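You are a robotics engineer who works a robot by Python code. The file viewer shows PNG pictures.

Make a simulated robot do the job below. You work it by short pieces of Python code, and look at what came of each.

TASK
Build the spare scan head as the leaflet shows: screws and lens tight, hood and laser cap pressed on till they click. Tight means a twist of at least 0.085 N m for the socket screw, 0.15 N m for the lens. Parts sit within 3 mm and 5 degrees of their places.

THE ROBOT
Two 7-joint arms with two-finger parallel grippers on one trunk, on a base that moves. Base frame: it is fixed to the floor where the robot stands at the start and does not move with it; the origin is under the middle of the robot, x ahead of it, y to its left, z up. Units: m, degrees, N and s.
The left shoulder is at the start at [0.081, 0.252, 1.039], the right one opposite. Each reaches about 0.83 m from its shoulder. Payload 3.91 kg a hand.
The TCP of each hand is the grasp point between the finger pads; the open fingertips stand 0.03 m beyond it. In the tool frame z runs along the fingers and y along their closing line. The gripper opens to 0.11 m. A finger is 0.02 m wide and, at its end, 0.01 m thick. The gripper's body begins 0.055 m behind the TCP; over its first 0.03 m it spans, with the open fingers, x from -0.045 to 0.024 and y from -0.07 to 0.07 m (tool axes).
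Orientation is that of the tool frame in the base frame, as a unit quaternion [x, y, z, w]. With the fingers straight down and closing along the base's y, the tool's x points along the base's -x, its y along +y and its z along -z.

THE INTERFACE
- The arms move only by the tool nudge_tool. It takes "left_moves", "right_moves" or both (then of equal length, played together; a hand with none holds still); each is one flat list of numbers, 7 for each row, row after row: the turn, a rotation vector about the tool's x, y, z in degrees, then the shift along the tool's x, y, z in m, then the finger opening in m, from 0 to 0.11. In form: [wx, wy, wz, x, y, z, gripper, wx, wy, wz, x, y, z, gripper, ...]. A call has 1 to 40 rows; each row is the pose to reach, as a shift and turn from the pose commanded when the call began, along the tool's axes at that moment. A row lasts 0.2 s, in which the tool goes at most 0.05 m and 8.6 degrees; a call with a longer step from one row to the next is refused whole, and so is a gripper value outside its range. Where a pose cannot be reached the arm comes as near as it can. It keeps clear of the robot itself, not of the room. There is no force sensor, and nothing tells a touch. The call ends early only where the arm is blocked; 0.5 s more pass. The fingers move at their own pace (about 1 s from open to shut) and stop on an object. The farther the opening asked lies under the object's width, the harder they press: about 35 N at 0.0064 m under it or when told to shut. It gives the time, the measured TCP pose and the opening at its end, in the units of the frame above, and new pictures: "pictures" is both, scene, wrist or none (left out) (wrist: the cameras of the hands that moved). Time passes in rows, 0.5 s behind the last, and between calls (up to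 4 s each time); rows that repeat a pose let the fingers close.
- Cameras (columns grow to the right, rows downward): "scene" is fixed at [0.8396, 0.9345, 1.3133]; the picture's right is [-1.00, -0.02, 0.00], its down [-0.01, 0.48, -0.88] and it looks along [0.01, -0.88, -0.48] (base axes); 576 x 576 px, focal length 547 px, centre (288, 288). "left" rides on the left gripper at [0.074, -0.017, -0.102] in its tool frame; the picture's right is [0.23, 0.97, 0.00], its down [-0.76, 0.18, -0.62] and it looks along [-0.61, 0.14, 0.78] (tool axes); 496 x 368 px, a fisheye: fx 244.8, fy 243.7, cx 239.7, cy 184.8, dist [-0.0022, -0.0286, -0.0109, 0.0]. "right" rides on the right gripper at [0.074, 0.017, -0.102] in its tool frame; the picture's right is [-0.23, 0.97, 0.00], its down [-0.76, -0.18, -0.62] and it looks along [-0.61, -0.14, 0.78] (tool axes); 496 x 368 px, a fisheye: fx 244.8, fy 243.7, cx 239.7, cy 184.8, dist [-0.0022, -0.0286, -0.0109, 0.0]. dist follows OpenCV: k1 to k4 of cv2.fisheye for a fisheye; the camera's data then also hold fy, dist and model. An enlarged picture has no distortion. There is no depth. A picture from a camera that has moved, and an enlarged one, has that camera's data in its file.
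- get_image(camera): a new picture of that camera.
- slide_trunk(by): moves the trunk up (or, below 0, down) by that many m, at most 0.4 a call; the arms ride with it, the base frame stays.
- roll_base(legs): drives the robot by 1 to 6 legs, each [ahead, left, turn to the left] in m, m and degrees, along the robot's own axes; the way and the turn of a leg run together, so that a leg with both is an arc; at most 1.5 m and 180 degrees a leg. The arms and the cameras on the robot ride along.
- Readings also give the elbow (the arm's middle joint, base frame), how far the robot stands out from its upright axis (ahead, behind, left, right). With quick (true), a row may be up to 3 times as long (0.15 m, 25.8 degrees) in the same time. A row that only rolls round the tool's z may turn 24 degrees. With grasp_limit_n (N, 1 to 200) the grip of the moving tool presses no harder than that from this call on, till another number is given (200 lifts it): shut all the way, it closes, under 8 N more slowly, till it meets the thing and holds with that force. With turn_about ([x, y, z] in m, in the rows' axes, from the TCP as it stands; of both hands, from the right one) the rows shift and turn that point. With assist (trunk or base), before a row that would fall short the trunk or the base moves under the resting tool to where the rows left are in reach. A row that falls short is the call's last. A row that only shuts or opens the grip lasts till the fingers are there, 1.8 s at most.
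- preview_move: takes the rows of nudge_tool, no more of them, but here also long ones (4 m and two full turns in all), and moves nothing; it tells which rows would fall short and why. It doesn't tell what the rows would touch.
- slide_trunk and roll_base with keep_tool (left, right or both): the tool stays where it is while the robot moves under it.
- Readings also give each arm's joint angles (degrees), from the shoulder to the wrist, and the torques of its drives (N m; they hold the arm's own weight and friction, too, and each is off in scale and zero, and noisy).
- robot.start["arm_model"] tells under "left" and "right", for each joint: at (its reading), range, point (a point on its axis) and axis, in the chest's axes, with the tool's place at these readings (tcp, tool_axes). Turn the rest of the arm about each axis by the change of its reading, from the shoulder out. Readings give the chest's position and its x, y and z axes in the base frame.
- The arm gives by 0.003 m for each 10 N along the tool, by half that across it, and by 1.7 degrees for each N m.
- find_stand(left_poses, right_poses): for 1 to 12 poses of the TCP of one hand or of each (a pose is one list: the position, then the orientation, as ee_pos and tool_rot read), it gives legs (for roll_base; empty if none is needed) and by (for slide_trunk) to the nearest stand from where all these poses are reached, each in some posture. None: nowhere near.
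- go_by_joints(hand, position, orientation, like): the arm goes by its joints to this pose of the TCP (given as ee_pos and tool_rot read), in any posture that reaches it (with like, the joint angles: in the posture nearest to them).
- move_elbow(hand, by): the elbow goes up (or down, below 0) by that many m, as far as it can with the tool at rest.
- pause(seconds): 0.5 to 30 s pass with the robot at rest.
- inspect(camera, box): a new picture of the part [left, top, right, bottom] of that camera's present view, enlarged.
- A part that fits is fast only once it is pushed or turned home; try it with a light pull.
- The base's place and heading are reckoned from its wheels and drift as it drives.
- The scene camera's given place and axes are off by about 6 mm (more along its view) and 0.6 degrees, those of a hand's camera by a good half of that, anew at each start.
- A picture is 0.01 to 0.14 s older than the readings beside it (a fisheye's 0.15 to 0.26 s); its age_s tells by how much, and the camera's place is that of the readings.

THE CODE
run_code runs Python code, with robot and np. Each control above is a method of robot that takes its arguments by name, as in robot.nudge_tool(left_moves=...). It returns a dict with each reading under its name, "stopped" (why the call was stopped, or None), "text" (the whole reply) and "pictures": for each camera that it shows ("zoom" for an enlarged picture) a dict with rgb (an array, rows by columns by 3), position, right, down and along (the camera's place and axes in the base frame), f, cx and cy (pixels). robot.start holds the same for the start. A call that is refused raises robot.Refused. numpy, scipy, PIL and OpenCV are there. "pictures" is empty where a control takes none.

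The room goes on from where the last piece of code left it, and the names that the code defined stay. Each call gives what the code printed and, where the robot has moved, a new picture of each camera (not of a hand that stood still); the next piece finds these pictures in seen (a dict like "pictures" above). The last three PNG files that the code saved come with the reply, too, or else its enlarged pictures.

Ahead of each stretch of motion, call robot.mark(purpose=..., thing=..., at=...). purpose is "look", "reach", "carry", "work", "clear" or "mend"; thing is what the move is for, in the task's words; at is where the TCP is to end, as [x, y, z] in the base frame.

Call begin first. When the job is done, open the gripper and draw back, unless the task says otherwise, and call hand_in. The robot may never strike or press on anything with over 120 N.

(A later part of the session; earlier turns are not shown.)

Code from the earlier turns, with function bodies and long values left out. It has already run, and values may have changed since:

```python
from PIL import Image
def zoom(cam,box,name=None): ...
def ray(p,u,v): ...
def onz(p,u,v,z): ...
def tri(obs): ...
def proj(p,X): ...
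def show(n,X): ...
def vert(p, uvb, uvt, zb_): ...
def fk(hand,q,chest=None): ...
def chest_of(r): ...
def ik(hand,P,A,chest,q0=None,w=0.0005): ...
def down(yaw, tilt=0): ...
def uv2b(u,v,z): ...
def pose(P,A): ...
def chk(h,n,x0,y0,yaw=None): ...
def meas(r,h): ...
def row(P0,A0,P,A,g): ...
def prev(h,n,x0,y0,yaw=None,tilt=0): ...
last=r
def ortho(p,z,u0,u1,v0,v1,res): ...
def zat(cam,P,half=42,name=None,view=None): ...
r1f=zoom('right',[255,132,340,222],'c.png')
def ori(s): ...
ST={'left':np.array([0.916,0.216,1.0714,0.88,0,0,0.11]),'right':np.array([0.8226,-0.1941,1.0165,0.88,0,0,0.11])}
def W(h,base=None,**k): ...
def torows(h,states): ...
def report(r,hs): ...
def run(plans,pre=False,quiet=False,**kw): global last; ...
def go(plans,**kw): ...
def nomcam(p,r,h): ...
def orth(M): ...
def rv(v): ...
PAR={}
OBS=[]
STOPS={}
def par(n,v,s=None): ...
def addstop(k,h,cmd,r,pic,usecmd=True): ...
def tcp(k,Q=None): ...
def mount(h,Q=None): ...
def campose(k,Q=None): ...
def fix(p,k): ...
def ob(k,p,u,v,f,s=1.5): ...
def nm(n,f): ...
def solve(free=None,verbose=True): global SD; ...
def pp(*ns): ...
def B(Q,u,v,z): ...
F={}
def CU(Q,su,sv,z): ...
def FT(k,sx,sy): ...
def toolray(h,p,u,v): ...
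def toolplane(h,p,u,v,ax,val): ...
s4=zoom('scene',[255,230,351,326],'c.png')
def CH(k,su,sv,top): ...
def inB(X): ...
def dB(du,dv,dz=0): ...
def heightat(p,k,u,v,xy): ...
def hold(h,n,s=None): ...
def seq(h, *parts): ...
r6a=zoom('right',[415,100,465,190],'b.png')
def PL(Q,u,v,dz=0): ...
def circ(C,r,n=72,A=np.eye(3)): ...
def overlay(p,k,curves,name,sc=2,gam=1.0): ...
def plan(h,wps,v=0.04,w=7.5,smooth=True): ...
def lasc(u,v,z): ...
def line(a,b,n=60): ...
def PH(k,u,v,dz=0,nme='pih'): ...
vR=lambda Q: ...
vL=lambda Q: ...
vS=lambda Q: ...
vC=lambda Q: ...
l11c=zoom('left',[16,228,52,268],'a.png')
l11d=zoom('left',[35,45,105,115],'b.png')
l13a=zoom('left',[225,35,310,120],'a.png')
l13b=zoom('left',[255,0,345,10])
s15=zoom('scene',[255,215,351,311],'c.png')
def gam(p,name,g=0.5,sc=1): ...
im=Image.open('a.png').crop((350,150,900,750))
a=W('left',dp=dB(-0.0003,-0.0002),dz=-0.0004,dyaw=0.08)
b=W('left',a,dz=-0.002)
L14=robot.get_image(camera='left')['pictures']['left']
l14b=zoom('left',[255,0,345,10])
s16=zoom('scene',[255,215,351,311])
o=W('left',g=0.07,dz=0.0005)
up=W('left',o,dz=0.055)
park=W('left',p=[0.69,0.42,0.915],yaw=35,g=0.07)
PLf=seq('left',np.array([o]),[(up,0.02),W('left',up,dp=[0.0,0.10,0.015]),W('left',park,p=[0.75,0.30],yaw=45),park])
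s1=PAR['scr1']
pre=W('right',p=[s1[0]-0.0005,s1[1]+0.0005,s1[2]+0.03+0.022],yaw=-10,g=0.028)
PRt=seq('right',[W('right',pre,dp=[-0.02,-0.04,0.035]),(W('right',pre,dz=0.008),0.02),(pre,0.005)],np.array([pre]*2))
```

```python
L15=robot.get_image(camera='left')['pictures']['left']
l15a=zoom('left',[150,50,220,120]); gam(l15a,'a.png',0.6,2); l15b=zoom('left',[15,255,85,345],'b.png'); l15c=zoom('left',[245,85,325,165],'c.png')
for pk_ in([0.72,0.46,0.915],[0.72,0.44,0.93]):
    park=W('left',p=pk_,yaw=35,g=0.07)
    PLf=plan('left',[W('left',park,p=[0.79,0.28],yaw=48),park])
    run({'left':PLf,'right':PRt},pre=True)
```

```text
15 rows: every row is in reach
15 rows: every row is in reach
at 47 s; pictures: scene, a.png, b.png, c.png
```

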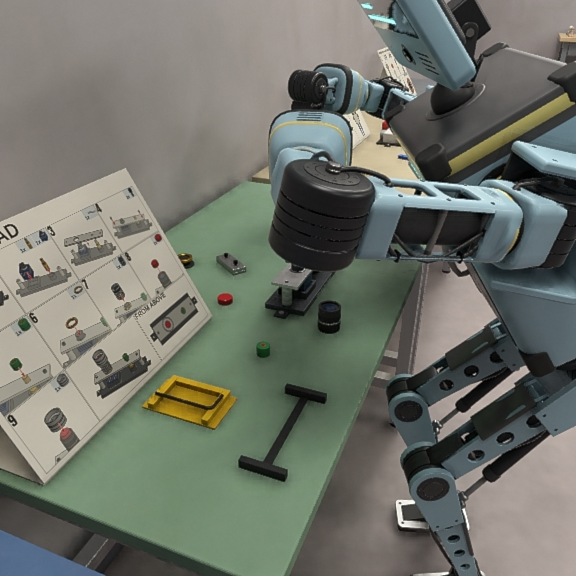

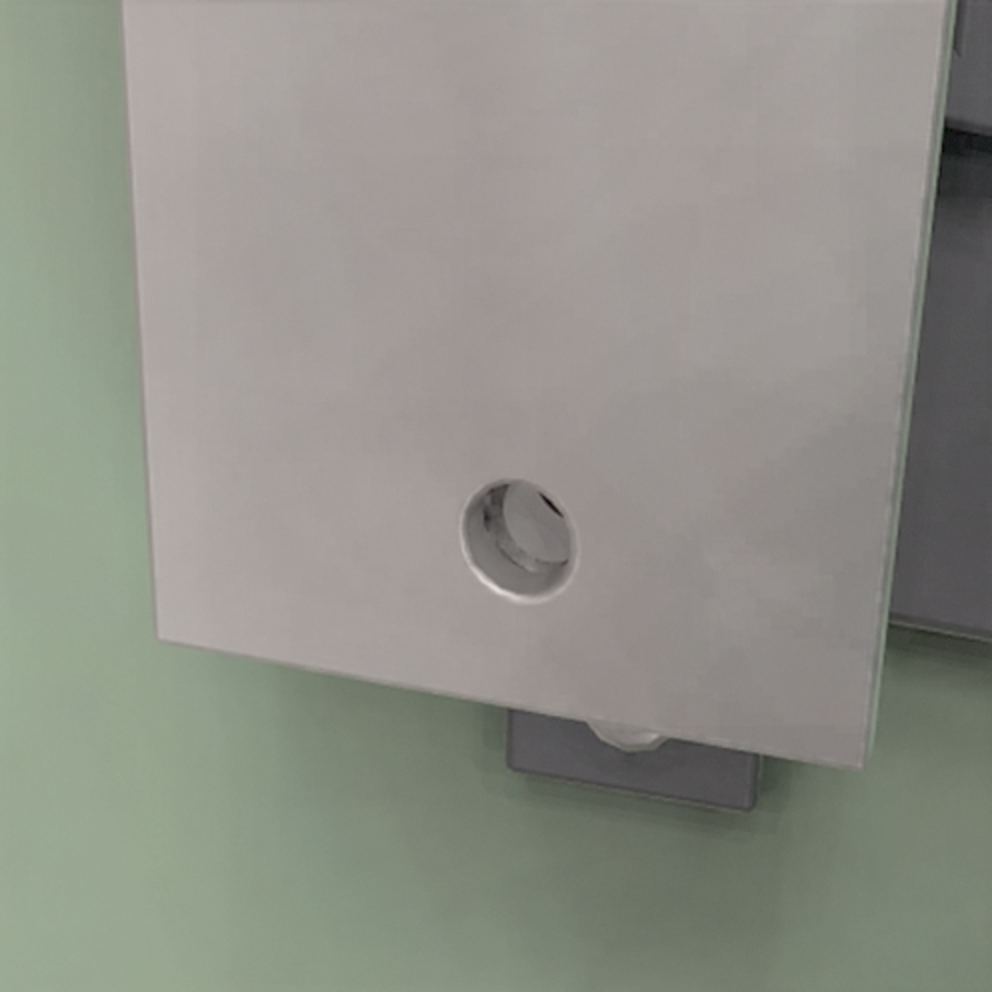

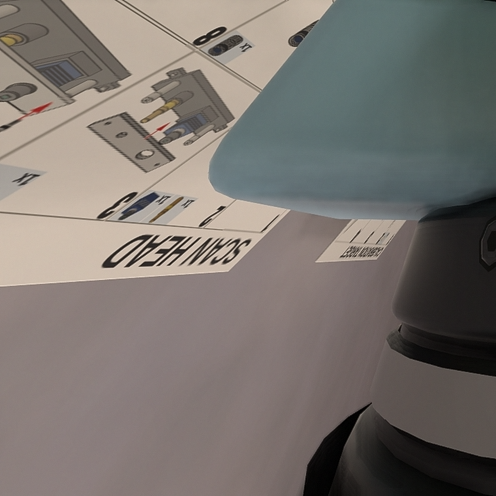

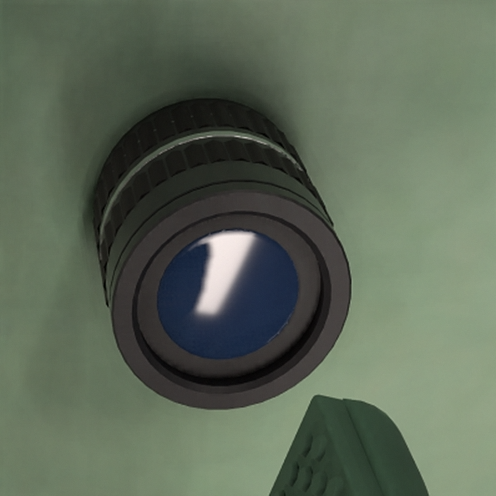

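```python
park=W('left',p=[0.72,0.45,0.92],yaw=35,g=0.07)
PLf=plan('left',[W('left',park,p=[0.79,0.28],yaw=48),park])
r=go({'left':PLf,'right':PRt})
R8=robot.get_image(camera='right')['pictures']['right']; print(addstop('R8','right',ST['right'],last,R8))
r8a=zoom('right',[190,75,280,165]); gam(r8a,'a.png',0.6); s17=zoom('scene',[255,215,351,311],'b.png'); s18=zoom('scene',[185,215,281,311],'c.png')
```

```text
left cmd [ 0.72  0.45  0.92 35.    0.    0.    0.07] | err mm [2.6 0.9 0.7] deg [-0.14  0.07 -0.2 ] | grip 0.0706
   q [136.1, 104.9, -86.2, 134.6, -80.6, 103.8, -115.2] tau [2.07, -3.06, 4.58, -1.77, 0.12, 0.12, -0.12]
right cmd [  0.9574  -0.1203   0.8523 -10.       0.       0.       0.028 ] | err mm [ 1.3 -0.1 -0.4] deg [ 0.1  -0.12  0.13] | grip 0.0281
   q [122.8, 30.7, -89.6, 99.1, -90.5, 90.0, -100.8] tau [17.55, -0.94, 9.14, 1.35, -0.13, 0.25, -0.14]
   t 50.0 stopped None chest [0.4973, -0.0078, 1.0554]
[[ 0.0013 -0.0001 -0.0004  0.1042 -0.1242  0.13  ]
 [-0.0004 -0.0004 -0.0011  0.1354 -0.1699  0.1667]
 [ 0.      0.      0.      0.      0.      0.    ]]
at 50 s; pictures: scene, right, left, a.png, b.png, c.png
```

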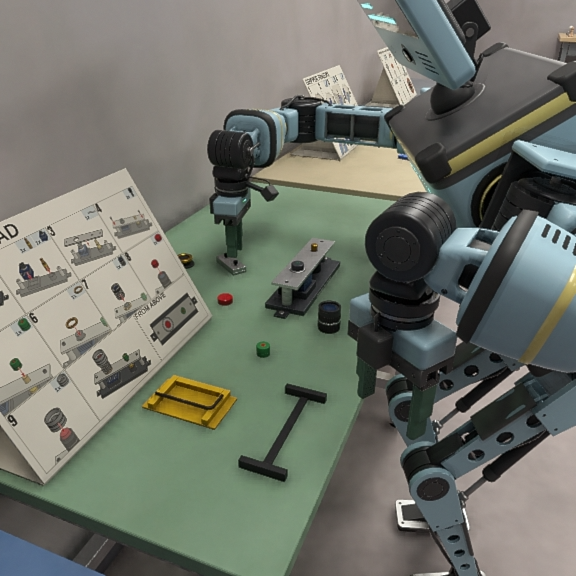

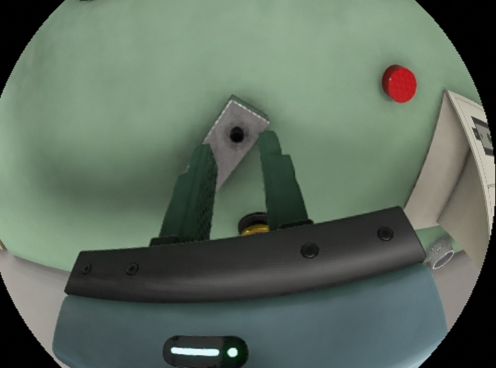

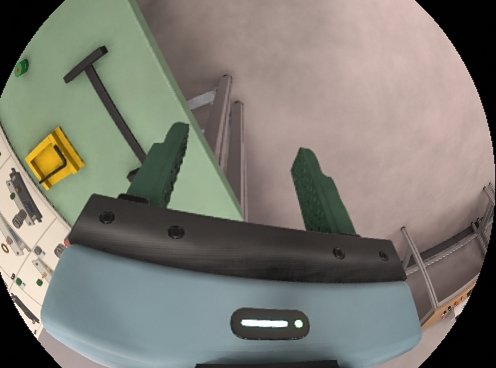

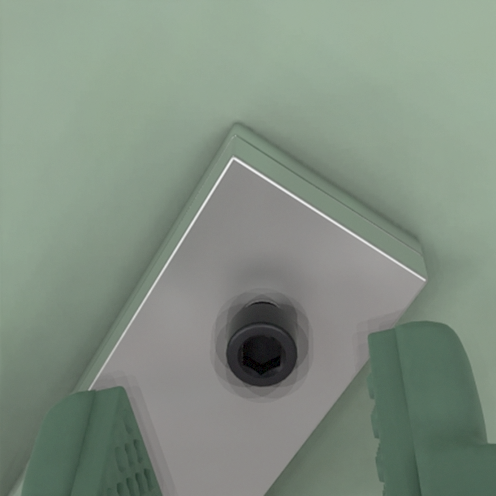

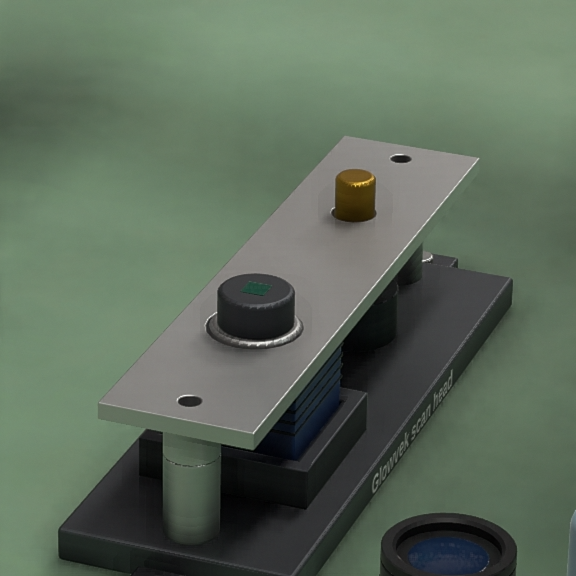

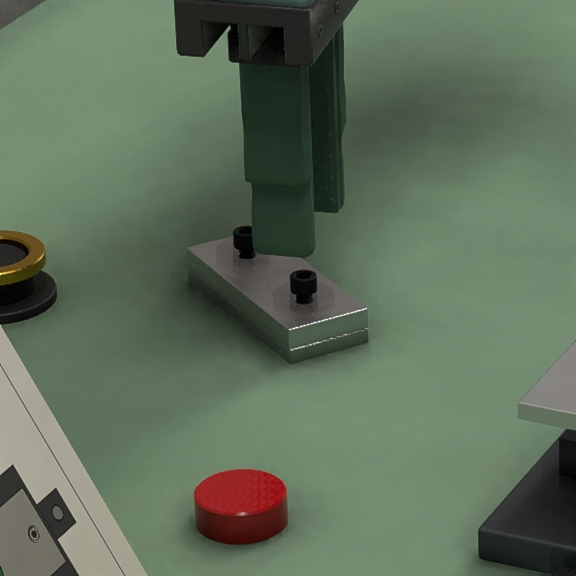

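```python
l16a=zoom('left',[18,235,62,300]); print(l16a['f']); gam(l16a,'a.png',0.9,2)
r8b=zoom('right',[405,195,470,280],'b.png'); r8c=zoom('right',[372,58,428,112],'c.png')
```

```text
647.2
at 50 s; pictures: a.png, b.png, c.png
```

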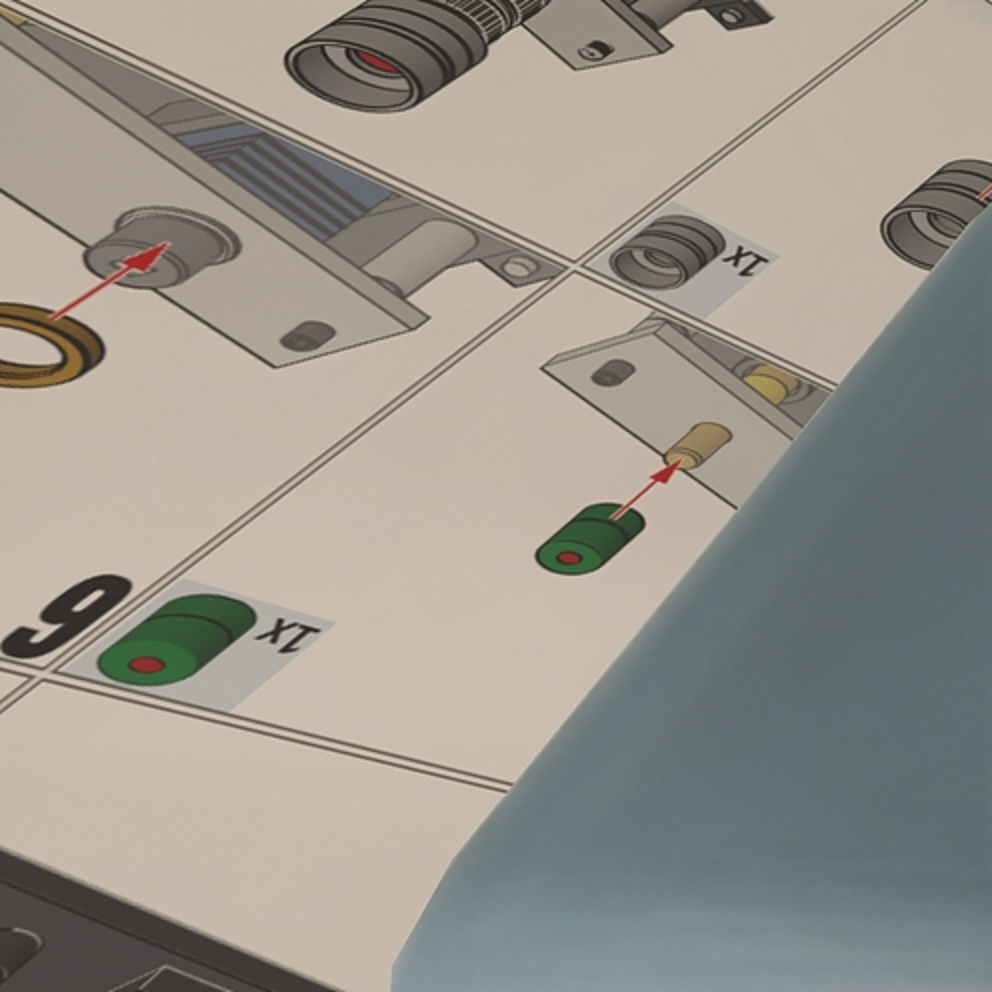

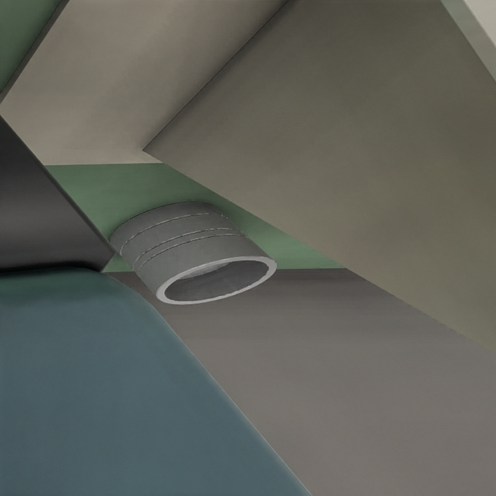

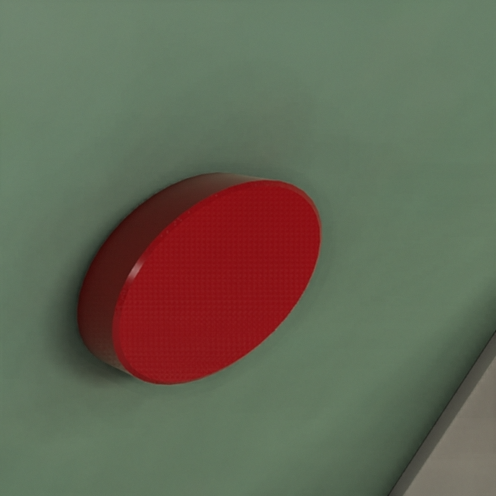

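```python
BK={'bkN':[('R8',r8a,233,158),('S',s18,367,309),('R1',r1f,287,54),('L11',l11d,436,352),('R6',r6a,340,54)],
    'bkL':[('R8',r8a,425,280),('S',s18,289,329),('R1',r1f,350,117),('L11',l11d,399,420),('R6',r6a,404,97)]}
for n,l in BK.items():
    par(n,tri([(fix(p,k),u,v) for k,p,u,v in l])[0])
    for k,p,u,v in l: ob(k,p,u,v,n,1.5)
ob('R8',r8a,262,356,'scr1',1.2);ob('R8',r8c,216,282,'filt',3);ob('R8',r8a,122,387,FT('R8',1,-1),2);ob('R8',r8a,369,335,FT('R8',1,1),2)
par('hood',[1.26,0.1,0.815]);ob('R8',r8b,217,280,'hood',2);ob('L11',l11c,224,254,'hood',2)
solve(); pp('scr1','scr2','sR8','mright','zt','bkN','bkL','hood','filt')
s1=PAR['scr1'];P_,A_=tcp('R8'); print('screw in tool',A_.T@(s1-P_))
cs=[circ(s1,0.005),circ(s1-[0,0,0.006],0.005),circ([s1[0],s1[1],PAR['bkN'][2]],0.003)]
overlay(r8a,'R8',cs,'a.png',gam=0.6,sc=3); Image.open('a.png').crop((500,750,1100,1300)).save('a.png')
def fingers(k,g=None):
    P,A=tcp(k); g=STOPS[k][3] if g is None else g; out=[]
    for sy in(-1,1):
        c=[P+A@np.array([x,sy*y,0.03]) for x,y in[(-.01,g/2),(.01,g/2),(.01,g/2+.0095),(-.01,g/2+.0095),(-.01,g/2)]]
        out.append(np.vstack([line(c[i],c[i+1],10) for i in range(4)]))
    return out
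overlay(s18,'S',cs+fingers('R8'),'b.png',gam=0.6,sc=3); Image.open('b.png').crop((600,500,1200,1100)).save('b.png')
```

```text
rms 0.54 bad: [('L10', 'pih', [0.3, 3.2]), ('L11', 'filt', [0.9, 2.9])]
scr1 [ 0.958  -0.121   0.8009] +- [0.0004 0.0003 0.0007]
scr2 [ 0.9826 -0.1576  0.8007] +- [0.0005 0.0004 0.0008]
sR8 [ 0.0001 -0.0001 -0.001   0.0936 -0.1198  0.094 ] +- [0.0003 0.0003 0.0005 0.0787 0.0772 0.0747]
mright [0.0002 0.0025 0.0042 0.453  0.0074 0.0768] +- [0.0003 0.0003 0.0005 0.077  0.105  0.0656]
zt [0.7785] +- [0.0006]
bkN [ 0.935  -0.1153  0.7912] +- [0.0004 0.0003 0.0007]
bkL [ 0.9608 -0.0977  0.791 ] +- [0.0004 0.0003 0.0008]
hood [ 617.1124  329.706  -226.9508] +- [0.6818 1.0818 1.3389]
filt [0.9642 0.0136 0.7888] +- [0.0004 0.0004 0.0007]
screw in tool [-0.0004 -0.0005  0.0504]
at 50 s; pictures: a.png, b.png
```

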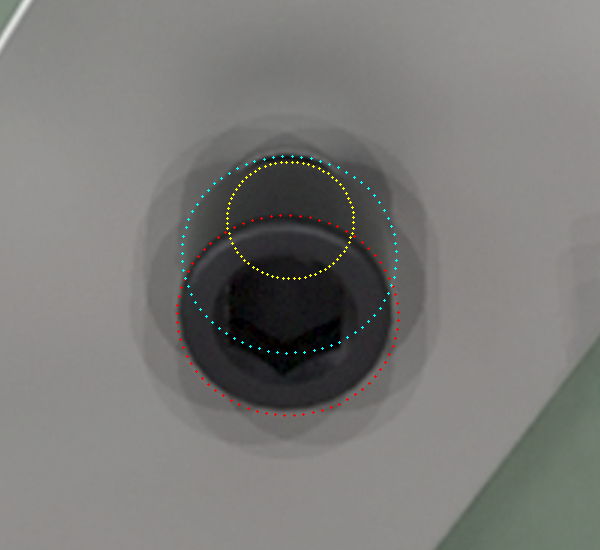

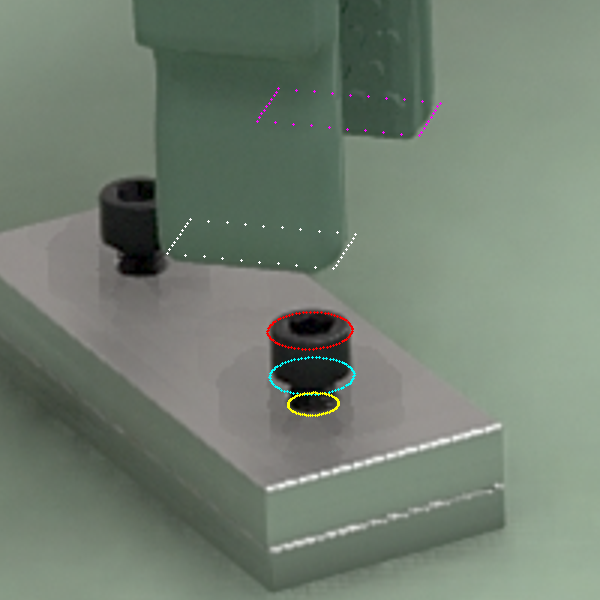

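```python
OBS[:]=[o for o in OBS if o[5]!='hood']; PAR.pop('hood')
def fingers(k,g=None,zs=(0.03,0.004)):
    P,A=tcp(k); g=STOPS[k][3] if g is None else g; out=[]
    for sy in(-1,1):
        o=[]
        for z in zs:
            c=[P+A@np.array([x,sy*y,z]) for x,y in[(-.01,g/2),(.01,g/2),(.01,g/2+.0095),(-.01,g/2+.0095),(-.01,g/2)]]
            o+= [line(c[i],c[i+1],8) for i in range(4)]
        out.append(np.vstack(o))
    return out
s19=zoom('scene',[215,230,255,270]); print(s19['f'])
overlay(s19,'S',cs+fingers('R8'),'a.png',gam=0.7,sc=2)
overlay(s4,'S',fingers('R4'),'b.png',gam=0.7,sc=3); Image.open('b.png').crop((450,200,1100,1000)).save('b.png')
overlay(s15,'S',fingers('L13'),'c.png',gam=0.7,sc=3); Image.open('c.png').crop((450,300,1400,1100)).save('c.png')
```

```text
7880.1
at 50 s; pictures: a.png, b.png, c.png
```

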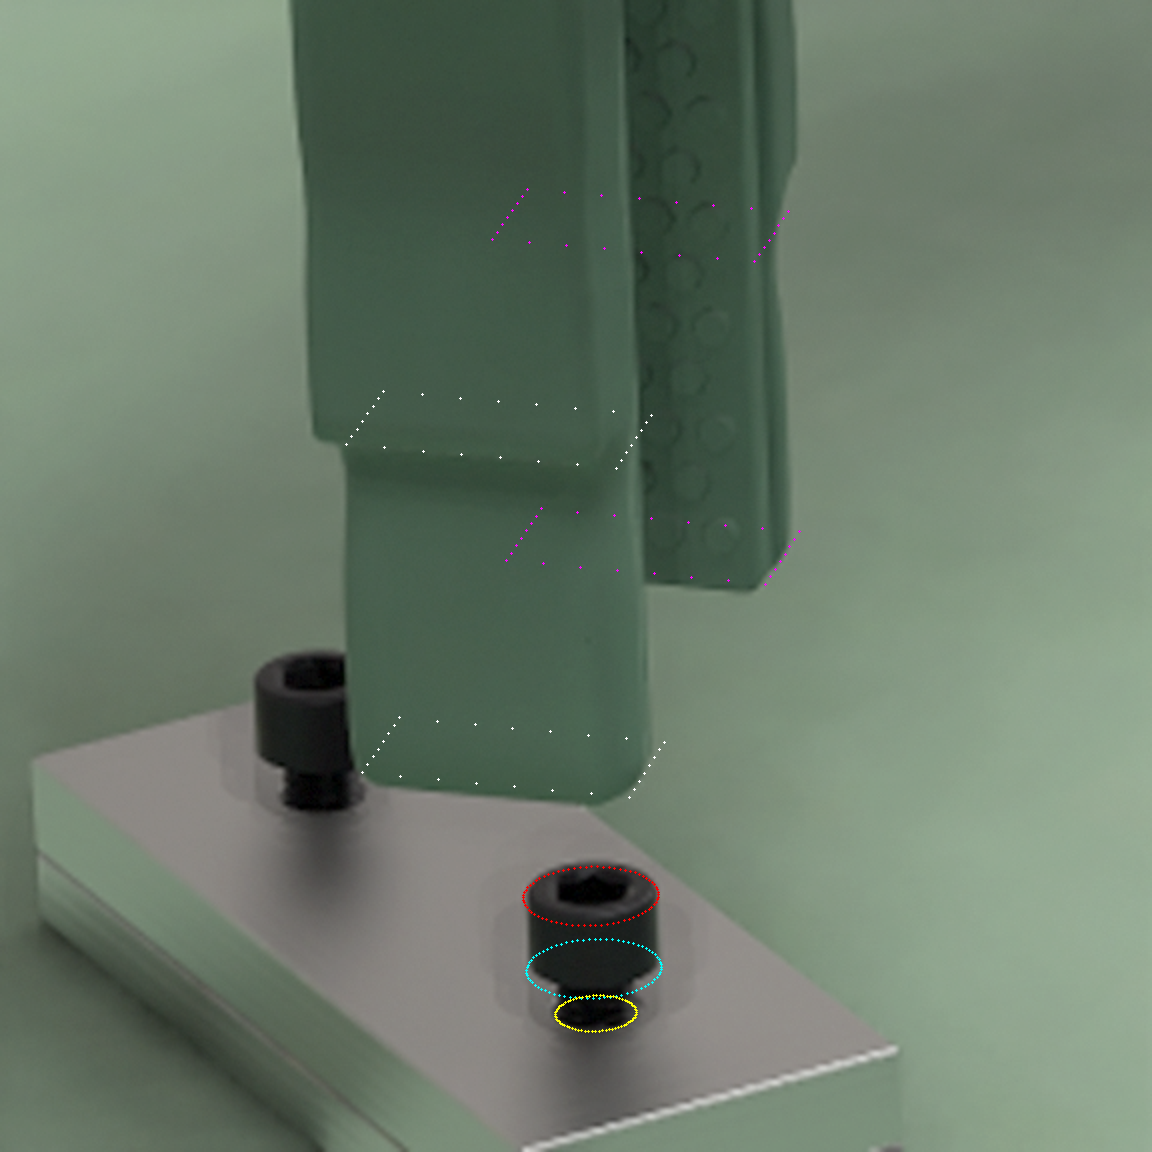

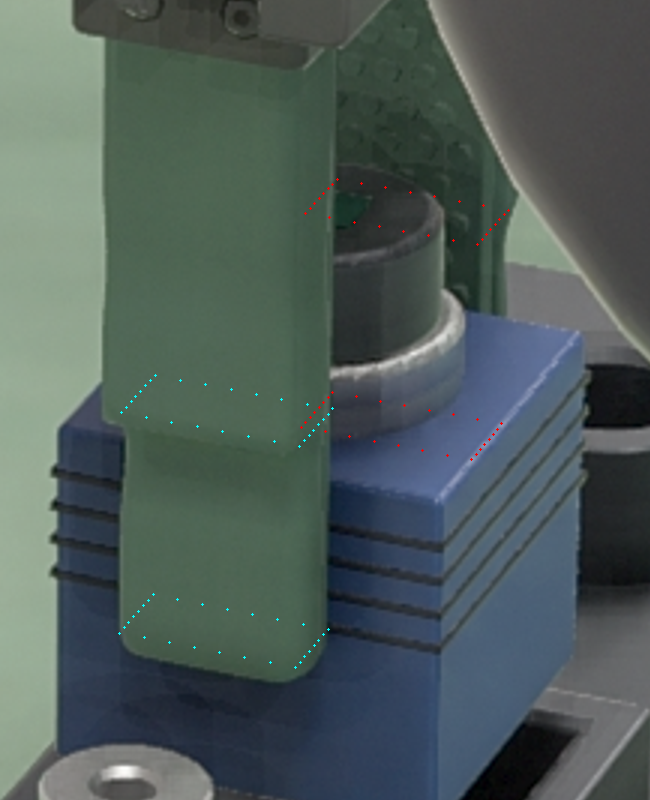

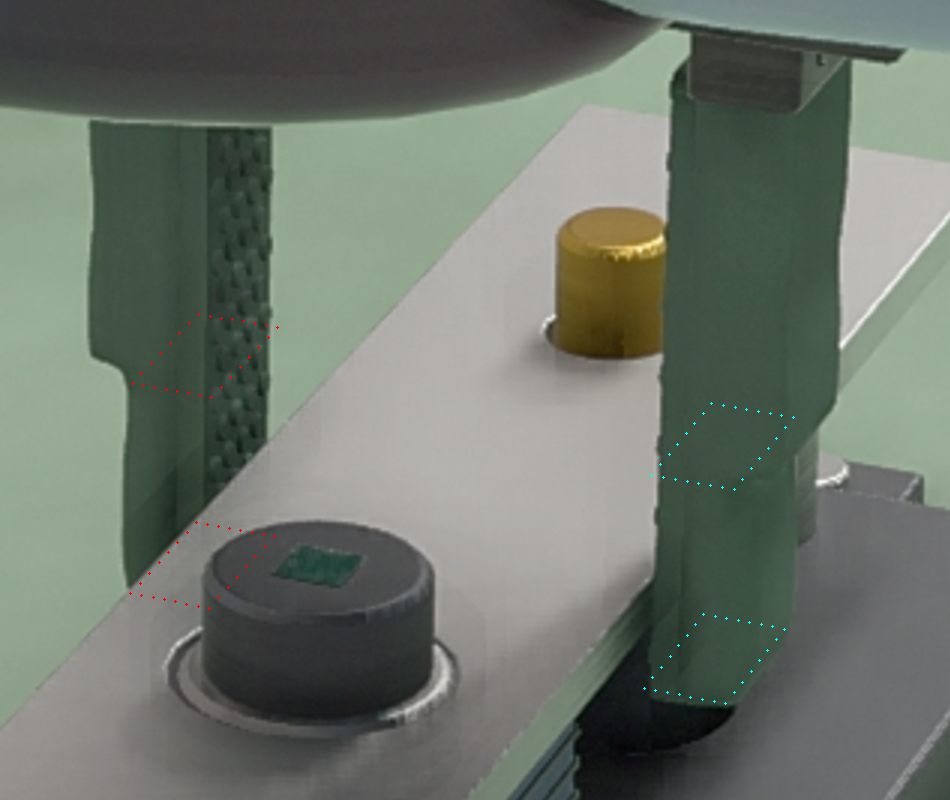

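```python
def TP(k,x,y,z):
    def f(Q):
        P,A=tcp(k,Q); return P+A@np.array([x,y,z])
    return nm('tp',f)
ob('S',s19,242.5,397,TP('R8',0,0.014+0.0102,0.03),2);ob('S',s4,219.3,290.3,TP('R4',0,0.0217+0.0102,0.03),1);ob('S',s19,379,295.5,TP('R8',0.01,-0.0145,0.03),3)
ob('S',s19,296.5,446,'scr1',1.5);ob('S',s19,161,338,'scr2',2)
solve(); pp('scr1','sR8','mright','zt','fin')
s1=PAR['scr1'];P_,A_=tcp('R8'); print('screw in tool',A_.T@(s1-P_))
d=s1-P_; gp=W('right',dp=[d[0],d[1],d[2]+0.03-0.0052],g=0.02); print(gp)
robot.mark(purpose="reach",thing="socket screw",at=list(map(float,gp[:3])))
r=go({'right':seq('right',[(W('right',gp,dz=0.006),0.008),(gp,0.003)],np.array([gp]))})
R9=robot.get_image(camera='right')['pictures']['right']; print(addstop('R9','right',ST['right'],last,R9))
r9a=zoom('right',[190,90,280,180]); gam(r9a,'a.png',0.6,2); s20=zoom('scene',[215,230,255,270]); gam(s20,'b.png',0.7)
```

```text
rms 0.57 bad: [('L10', 'pih', [0.3, 3.1]), ('S', 'tp', [-1.8, -3.1])]
scr1 [ 0.9577 -0.121   0.8019] +- [0.0003 0.0003 0.0005]
sR8 [ 0.0002 -0.0003 -0.0011  0.0966 -0.1105  0.093 ] +- [0.0003 0.0003 0.0004 0.0811 0.0829 0.0815]
mright [0.0004 0.0027 0.0034 0.4742 0.0094 0.099 ] +- [0.0003 0.0003 0.0004 0.0795 0.1111 0.0681]
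zt [0.7793] +- [0.0005]
fin [0.0097 0.0008 0.0295] +- [0.0001 0.0001 0.0003]
screw in tool [-0.     -0.0005  0.0494]
[  0.9575  -0.1207   0.8278 -10.       0.       0.       0.02  ]
right cmd [  0.9575  -0.1207   0.8278 -10.       0.       0.       0.02  ] | err mm [-0.4 -0.9 -1.5] deg [ 0.1  -0.12  0.13] | grip 0.0203
   q [120.6, 30.8, -90.7, 99.2, -92.7, 88.0, -100.9] tau [18.17, -1.52, 8.79, 1.97, -0.08, 0.18, -0.14]
   t 51.5 stopped None chest [0.4973, -0.0078, 1.0554]
[[-0.0004 -0.0009 -0.0015  0.1042 -0.1242  0.13  ]
 [-0.0004  0.0007  0.0008  0.2012 -0.1951  0.1506]
 [ 0.      0.      0.      0.      0.      0.    ]]
at 52 s; pictures: scene, right, a.png, b.png
```

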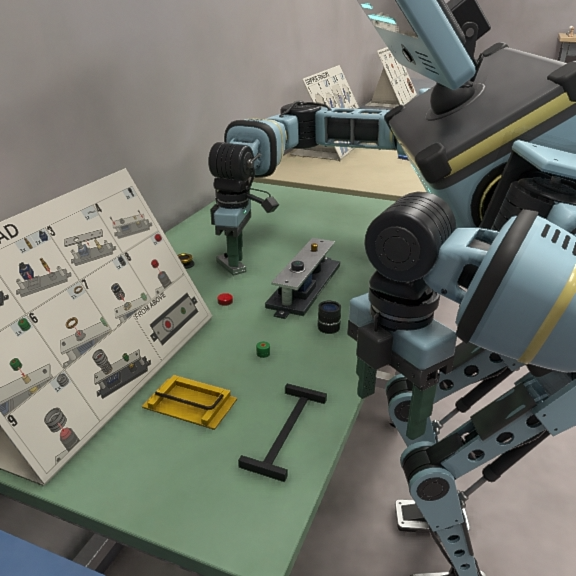

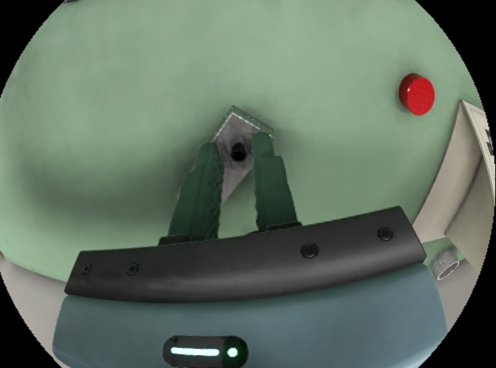

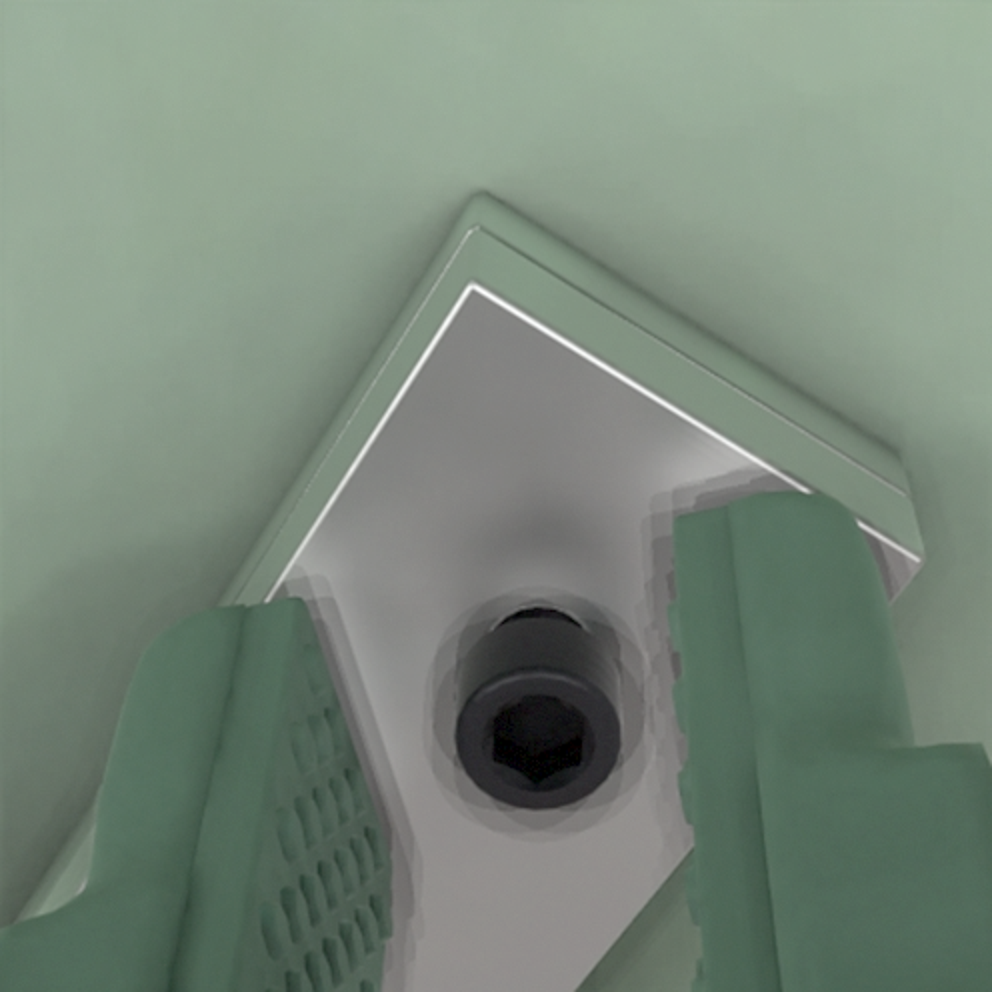

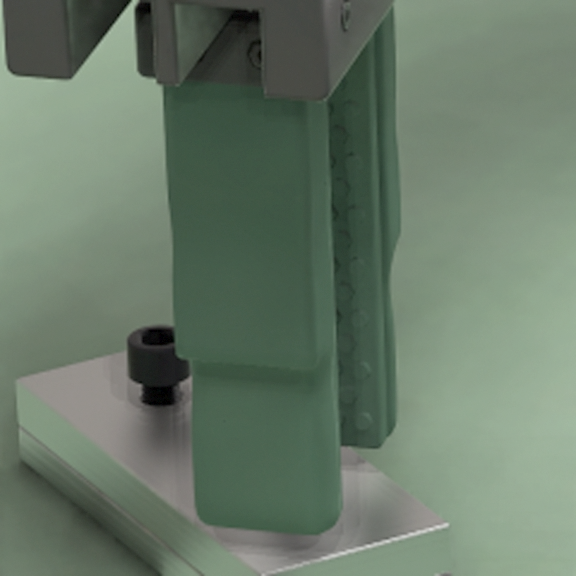

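```python
ob('R9',r9a,269,371,'scr1',1.2);ob('R9',r9a,236,143.5,'bkN');ob('R9',r9a,460,280,'bkL');ob('R9',r9a,151.5,299.5,FT('R9',1,-1),2);ob('R9',r9a,338,259,FT('R9',1,1),2)
ob('S',s20,261,530,TP('R9',0,0.01+0.0102,0.03),2);ob('S',s20,381,447,TP('R9',0.01,-0.0105,0.03),3)
solve(); pp('sR9')
s1=PAR['scr1'];P_,A_=tcp('R9'); print('screw in tool',A_.T@(s1-P_))
```

```text
rms 0.57 bad: [('L10', 'pih', [0.3, 3.1]), ('S', 'tp', [-1.9, -3.4])]
sR9 [-0.0003 -0.0008 -0.0004  0.1159 -0.13    0.1191] +- [0.0003 0.0003 0.0004 0.0832 0.0832 0.0823]
screw in tool [-0.0003  0.0007  0.0255]
at 52 s; pictures: none, as the robot has not moved
```

```python
zt=PAR['zt'][0]
a=W('right',dp=ori(ST['right'])@np.array([-0.0002,0.0005,0.0006]))
r=go({'right':np.array([a,W('right',a,g=0),W('right',a,g=0)])})
R10=robot.get_image(camera='right')['pictures']['right']; r10a=zoom('right',[190,90,280,180])
hl=B(PAR,0.0003,PAR['post'][0]+0.0002,0.0574); print(hl)
tg=W('right',p=[hl[0],hl[1]+0.0005,hl[2]+0.003+0.0476+0.0005],yaw=-10)
P=seq('right',[(W('right',dz=0.022),0.008),(W('right',dp=[-0.01,0.015,0.068]),0.03),W('right',tg,dp=[0.008,-0.012,0.014]),(W('right',tg,dz=0.006),0.008),(tg,0.003)],np.array([tg]))
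robot.mark(purpose="carry",thing="socket screw",at=[float(hl[0]),float(hl[1]),0.872])
r=go({'right':P})
R11=robot.get_image(camera='right')['pictures']['right']; print(addstop('R11','right',ST['right'],last,R11))
r11a=zoom('right',[190,90,280,180]); gam(r11a,'a.png',0.7,2); s21=zoom('scene',[265,252,305,292]); gam(s21,'b.png',0.7); gam(r10a,'c.png',0.7)
```

```text
right cmd [  0.9578  -0.1203   0.8272 -10.       0.       0.       0.    ] | err mm [-0.7 -1.2 -1.3] deg [ 0.1  -0.12  0.13] | grip 0.0088
   q [120.5, 30.8, -90.7, 99.1, -92.8, 88.0, -100.9] tau [17.96, -1.94, 7.89, 1.62, -0.05, 0.22, -0.2]
   t 52.4 stopped None chest [0.4973, -0.0078, 1.0554]
[0.8449 0.0358 0.8367]
right cmd [  0.8449   0.0363   0.8878 -10.       0.       0.       0.    ] | err mm [ 2.2 -0.8  0. ] deg [ 0.1  -0.12  0.13] | grip 0.0088
   q [126.5, 8.4, -87.2, 103.9, -86.4, 92.3, -73.6] tau [16.61, -1.23, 8.07, 0.71, -0.14, 0.04, -0.18]
   t 56.0 stopped None chest [0.4974, -0.0078, 1.0548]
[[ 0.0022 -0.0008  0.      0.1042 -0.1242  0.13  ]
 [ 0.0013 -0.0006  0.0012  0.1081 -0.2116  0.1331]
 [ 0.      0.      0.      0.      0.      0.    ]]
at 56 s; pictures: scene, right, a.png, b.png, c.png
```

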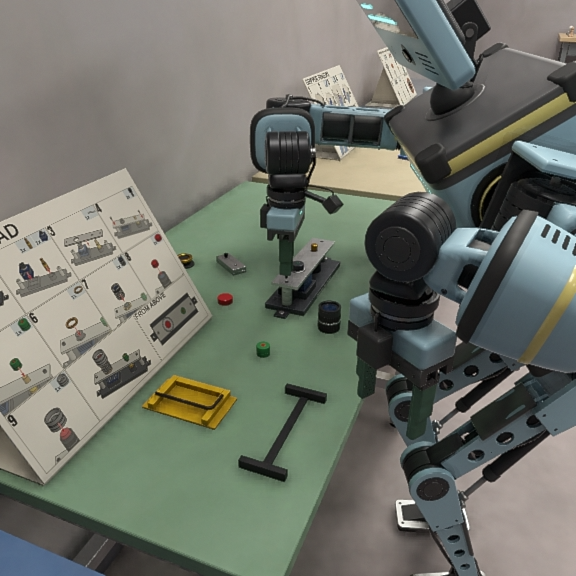

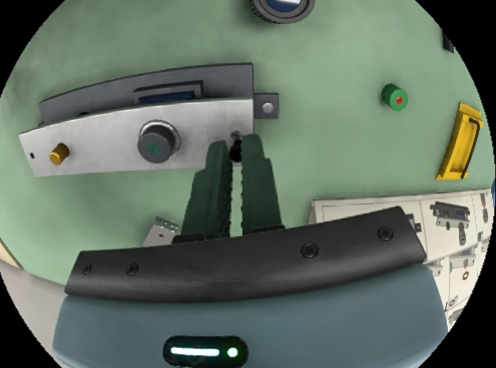

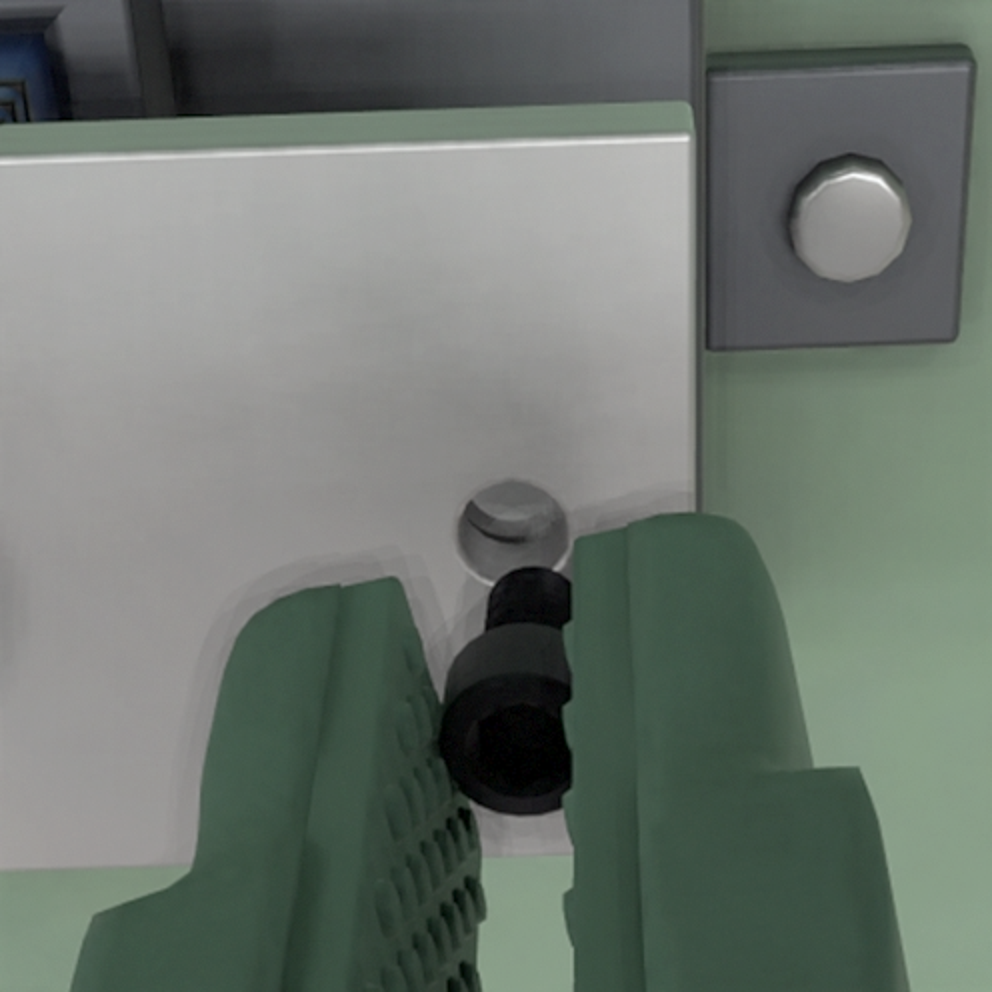

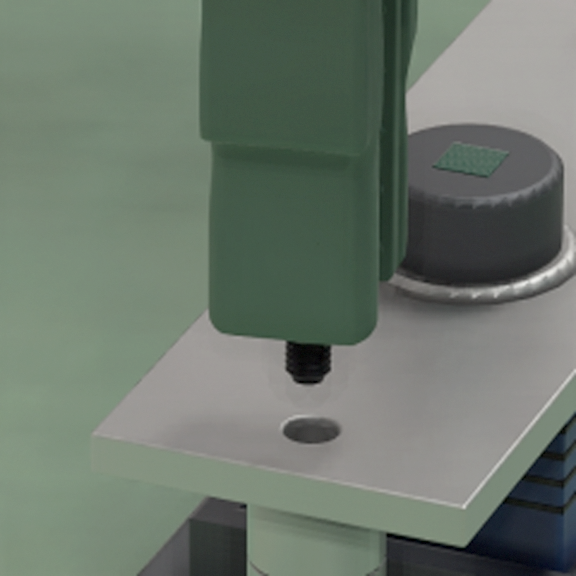

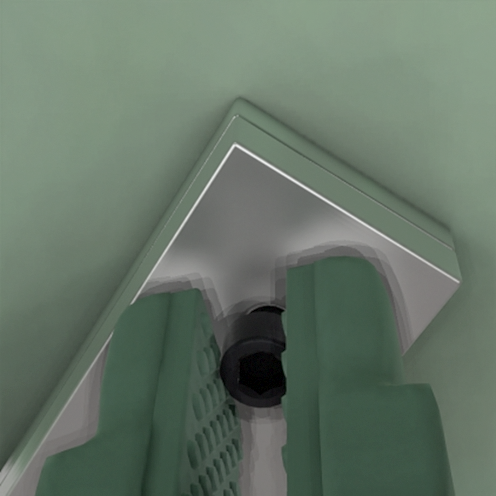

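```python
par('pon',[0.0004,0.0004,0.0,0.0574],[.001,.001,.01,.001])
def PO(Q,u,v,dz=0):
    c=Q['pon']; return B(Q,c[0]+u-c[2]*v,c[1]+v+c[2]*u,c[3]+dz)
for n,su,sv in[('LF',1,1),('LN',-1,1),('RN',-1,-1),('RF',1,-1)]: F['po'+n]=nm('po'+n,lambda Q,su=su,sv=sv:PO(Q,su*Q['pdim'][0],sv*Q['pdim'][1]))
F['poL']=nm('poL',lambda Q:PO(Q,0,Q['post'][0]));F['poR']=nm('poR',lambda Q:PO(Q,0,-Q['post'][0]))
for n,uv in dict(poL=(189.5,400.5),poR=(400.5,158.5),poLF=(98,403),poLN=(254,433),poRN=(479,158),poRF=(345,136)).items(): ob('S',s17,*uv,F[n],1)
ob('S',s21,311,429,F['poL'],1.5);ob('S',s21,471,160,F['camin'],2)
r11b=zoom('right',[15,105,190,185]); r11c=zoom('right',[130,55,290,170])
ob('R11',r11a,257,265.5,F['poL'],1.2);ob('R11',r11a,346,68,F['poLN'],1.5)
ob('S',s21,279,339,TP('R11',0,0.0044+0.0102,0.03),2.5)
par('sih',[-0.0003,0,0.025,0,0,0],[.001,.0003,.001,.7,2,.001]); par('slen',0.018,0.003)
def SH(k,d,nme='sih'):
    def f(Q):
        P,A=tcp(k,Q);c=Q[nme]; return P+A@(c[:3]+rv(c[3:])@np.array([0,0,d(Q) if callable(d) else d]))
    return nm('sih',f)
ob('R11',r11a,262,371,SH('R11',0),1.5);ob('S',s21,308.5,377,SH('R11',lambda Q:Q['slen'][0]),1.5);ob('R11',r11a,265,312,SH('R11',lambda Q:Q['slen'][0]-0.001),2)
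Image.fromarray(r11b['rgb']).save('b.png');Image.fromarray(r11c['rgb']).save('c.png')
solve(); pp('sR11','sih','slen','pon')
print('tip',inB(SH('R11',PAR['slen'][0])(PAR)),'head',inB(SH('R11',0)(PAR)),'hole',inB(F['poL'](PAR)))
cs=[circ(F['poL'](PAR),0.004),circ(SH('R11',0)(PAR),0.0048),circ(SH('R11',0.0058)(PAR),0.0048),circ(SH('R11',PAR['slen'][0]-0.001)(PAR),0.003)]
overlay(r11a,'R11',cs,'a.png',gam=0.5,sc=3); Image.open('a.png').crop((500,650,1100,1300)).save('a.png')
```

```text
rms 0.61 bad: [('L10', 'pih', [0.4, 3.1]), ('S', 'tp', [-2.2, -3.4]), ('R11', 'sih', [-0.3, -4.7])]
sR11 [ 0.001  -0.     -0.0001  0.0924 -0.137   0.1066] +- [0.0003 0.0005 0.0004 0.0832 0.083  0.0827]
sih [ 0.     -0.      0.0253 -0.0612 -0.1264 -0.    ] +- [0.0004 0.0002 0.0007 0.5976 1.3704 0.001 ]
slen [0.0173] +- [0.0007]
pon [ 0.0007  0.0001 -0.0028  0.0574] +- [0.0002 0.0005 0.0016 0.0004]
tip [0.0012 0.1012 0.0657] head [0.0012 0.1012 0.083 ] hole [0.0009 0.1002 0.0574]
at 56 s; pictures: b.png, c.png, a.png
```

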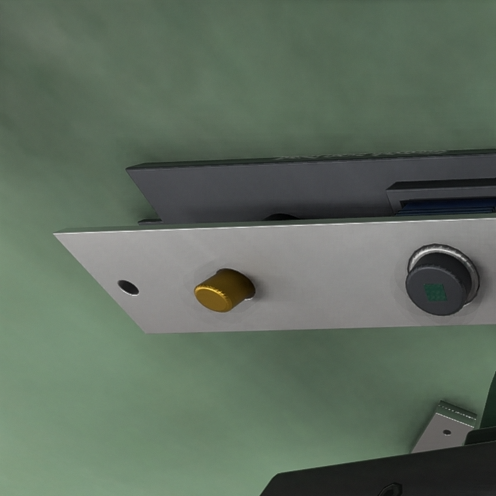

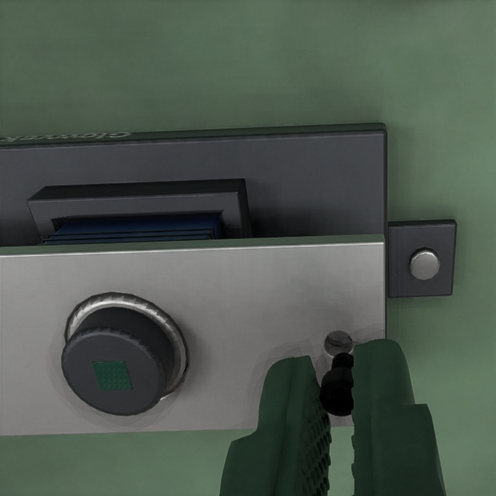

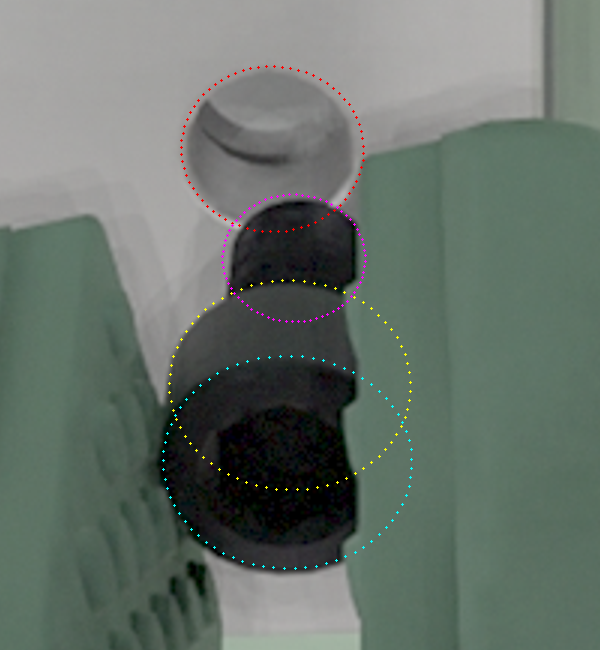

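```python
OBS.pop(); ob('R11',r11a,265,303,SH('R11',lambda Q:Q['slen'][0]-0.001),2)
ob('R11',r11c,112,375,F['camin']);ob('R11',r11c,385,131,F['bcLN'],2);ob('R11',r11b,53,234,F['poRN'],1);ob('R11',r11b,128,287.5,F['poR'],1)
a=W('right',dp=dB(-0.0005,-0.0007),dz=-0.003); b=W('right',a,dz=-0.0048)
r=go({'right':np.array([a,W('right',a,dz=-0.003),b,b])})
R12=robot.get_image(camera='right')['pictures']['right']; addstop('R12','right',ST['right'],last,R12)
r12a=zoom('right',[190,90,280,180]); gam(r12a,'a.png',0.6,2); s22=zoom('scene',[265,252,305,292]); gam(s22,'b.png',0.7)
```

```text
right cmd [  0.8442   0.0359   0.88   -10.       0.       0.       0.    ] | err mm [ 1.9 -0.7 -0.3] deg [ 0.1  -0.12  0.13] | grip 0.0088
   q [125.8, 8.6, -87.8, 104.3, -87.2, 91.7, -73.4] tau [16.83, -0.44, 8.19, 0.78, -0.11, 0.12, -0.23]
   t 56.8 stopped None chest [0.4975, -0.0077, 1.0548]
at 57 s; pictures: scene, right, a.png, b.png
```

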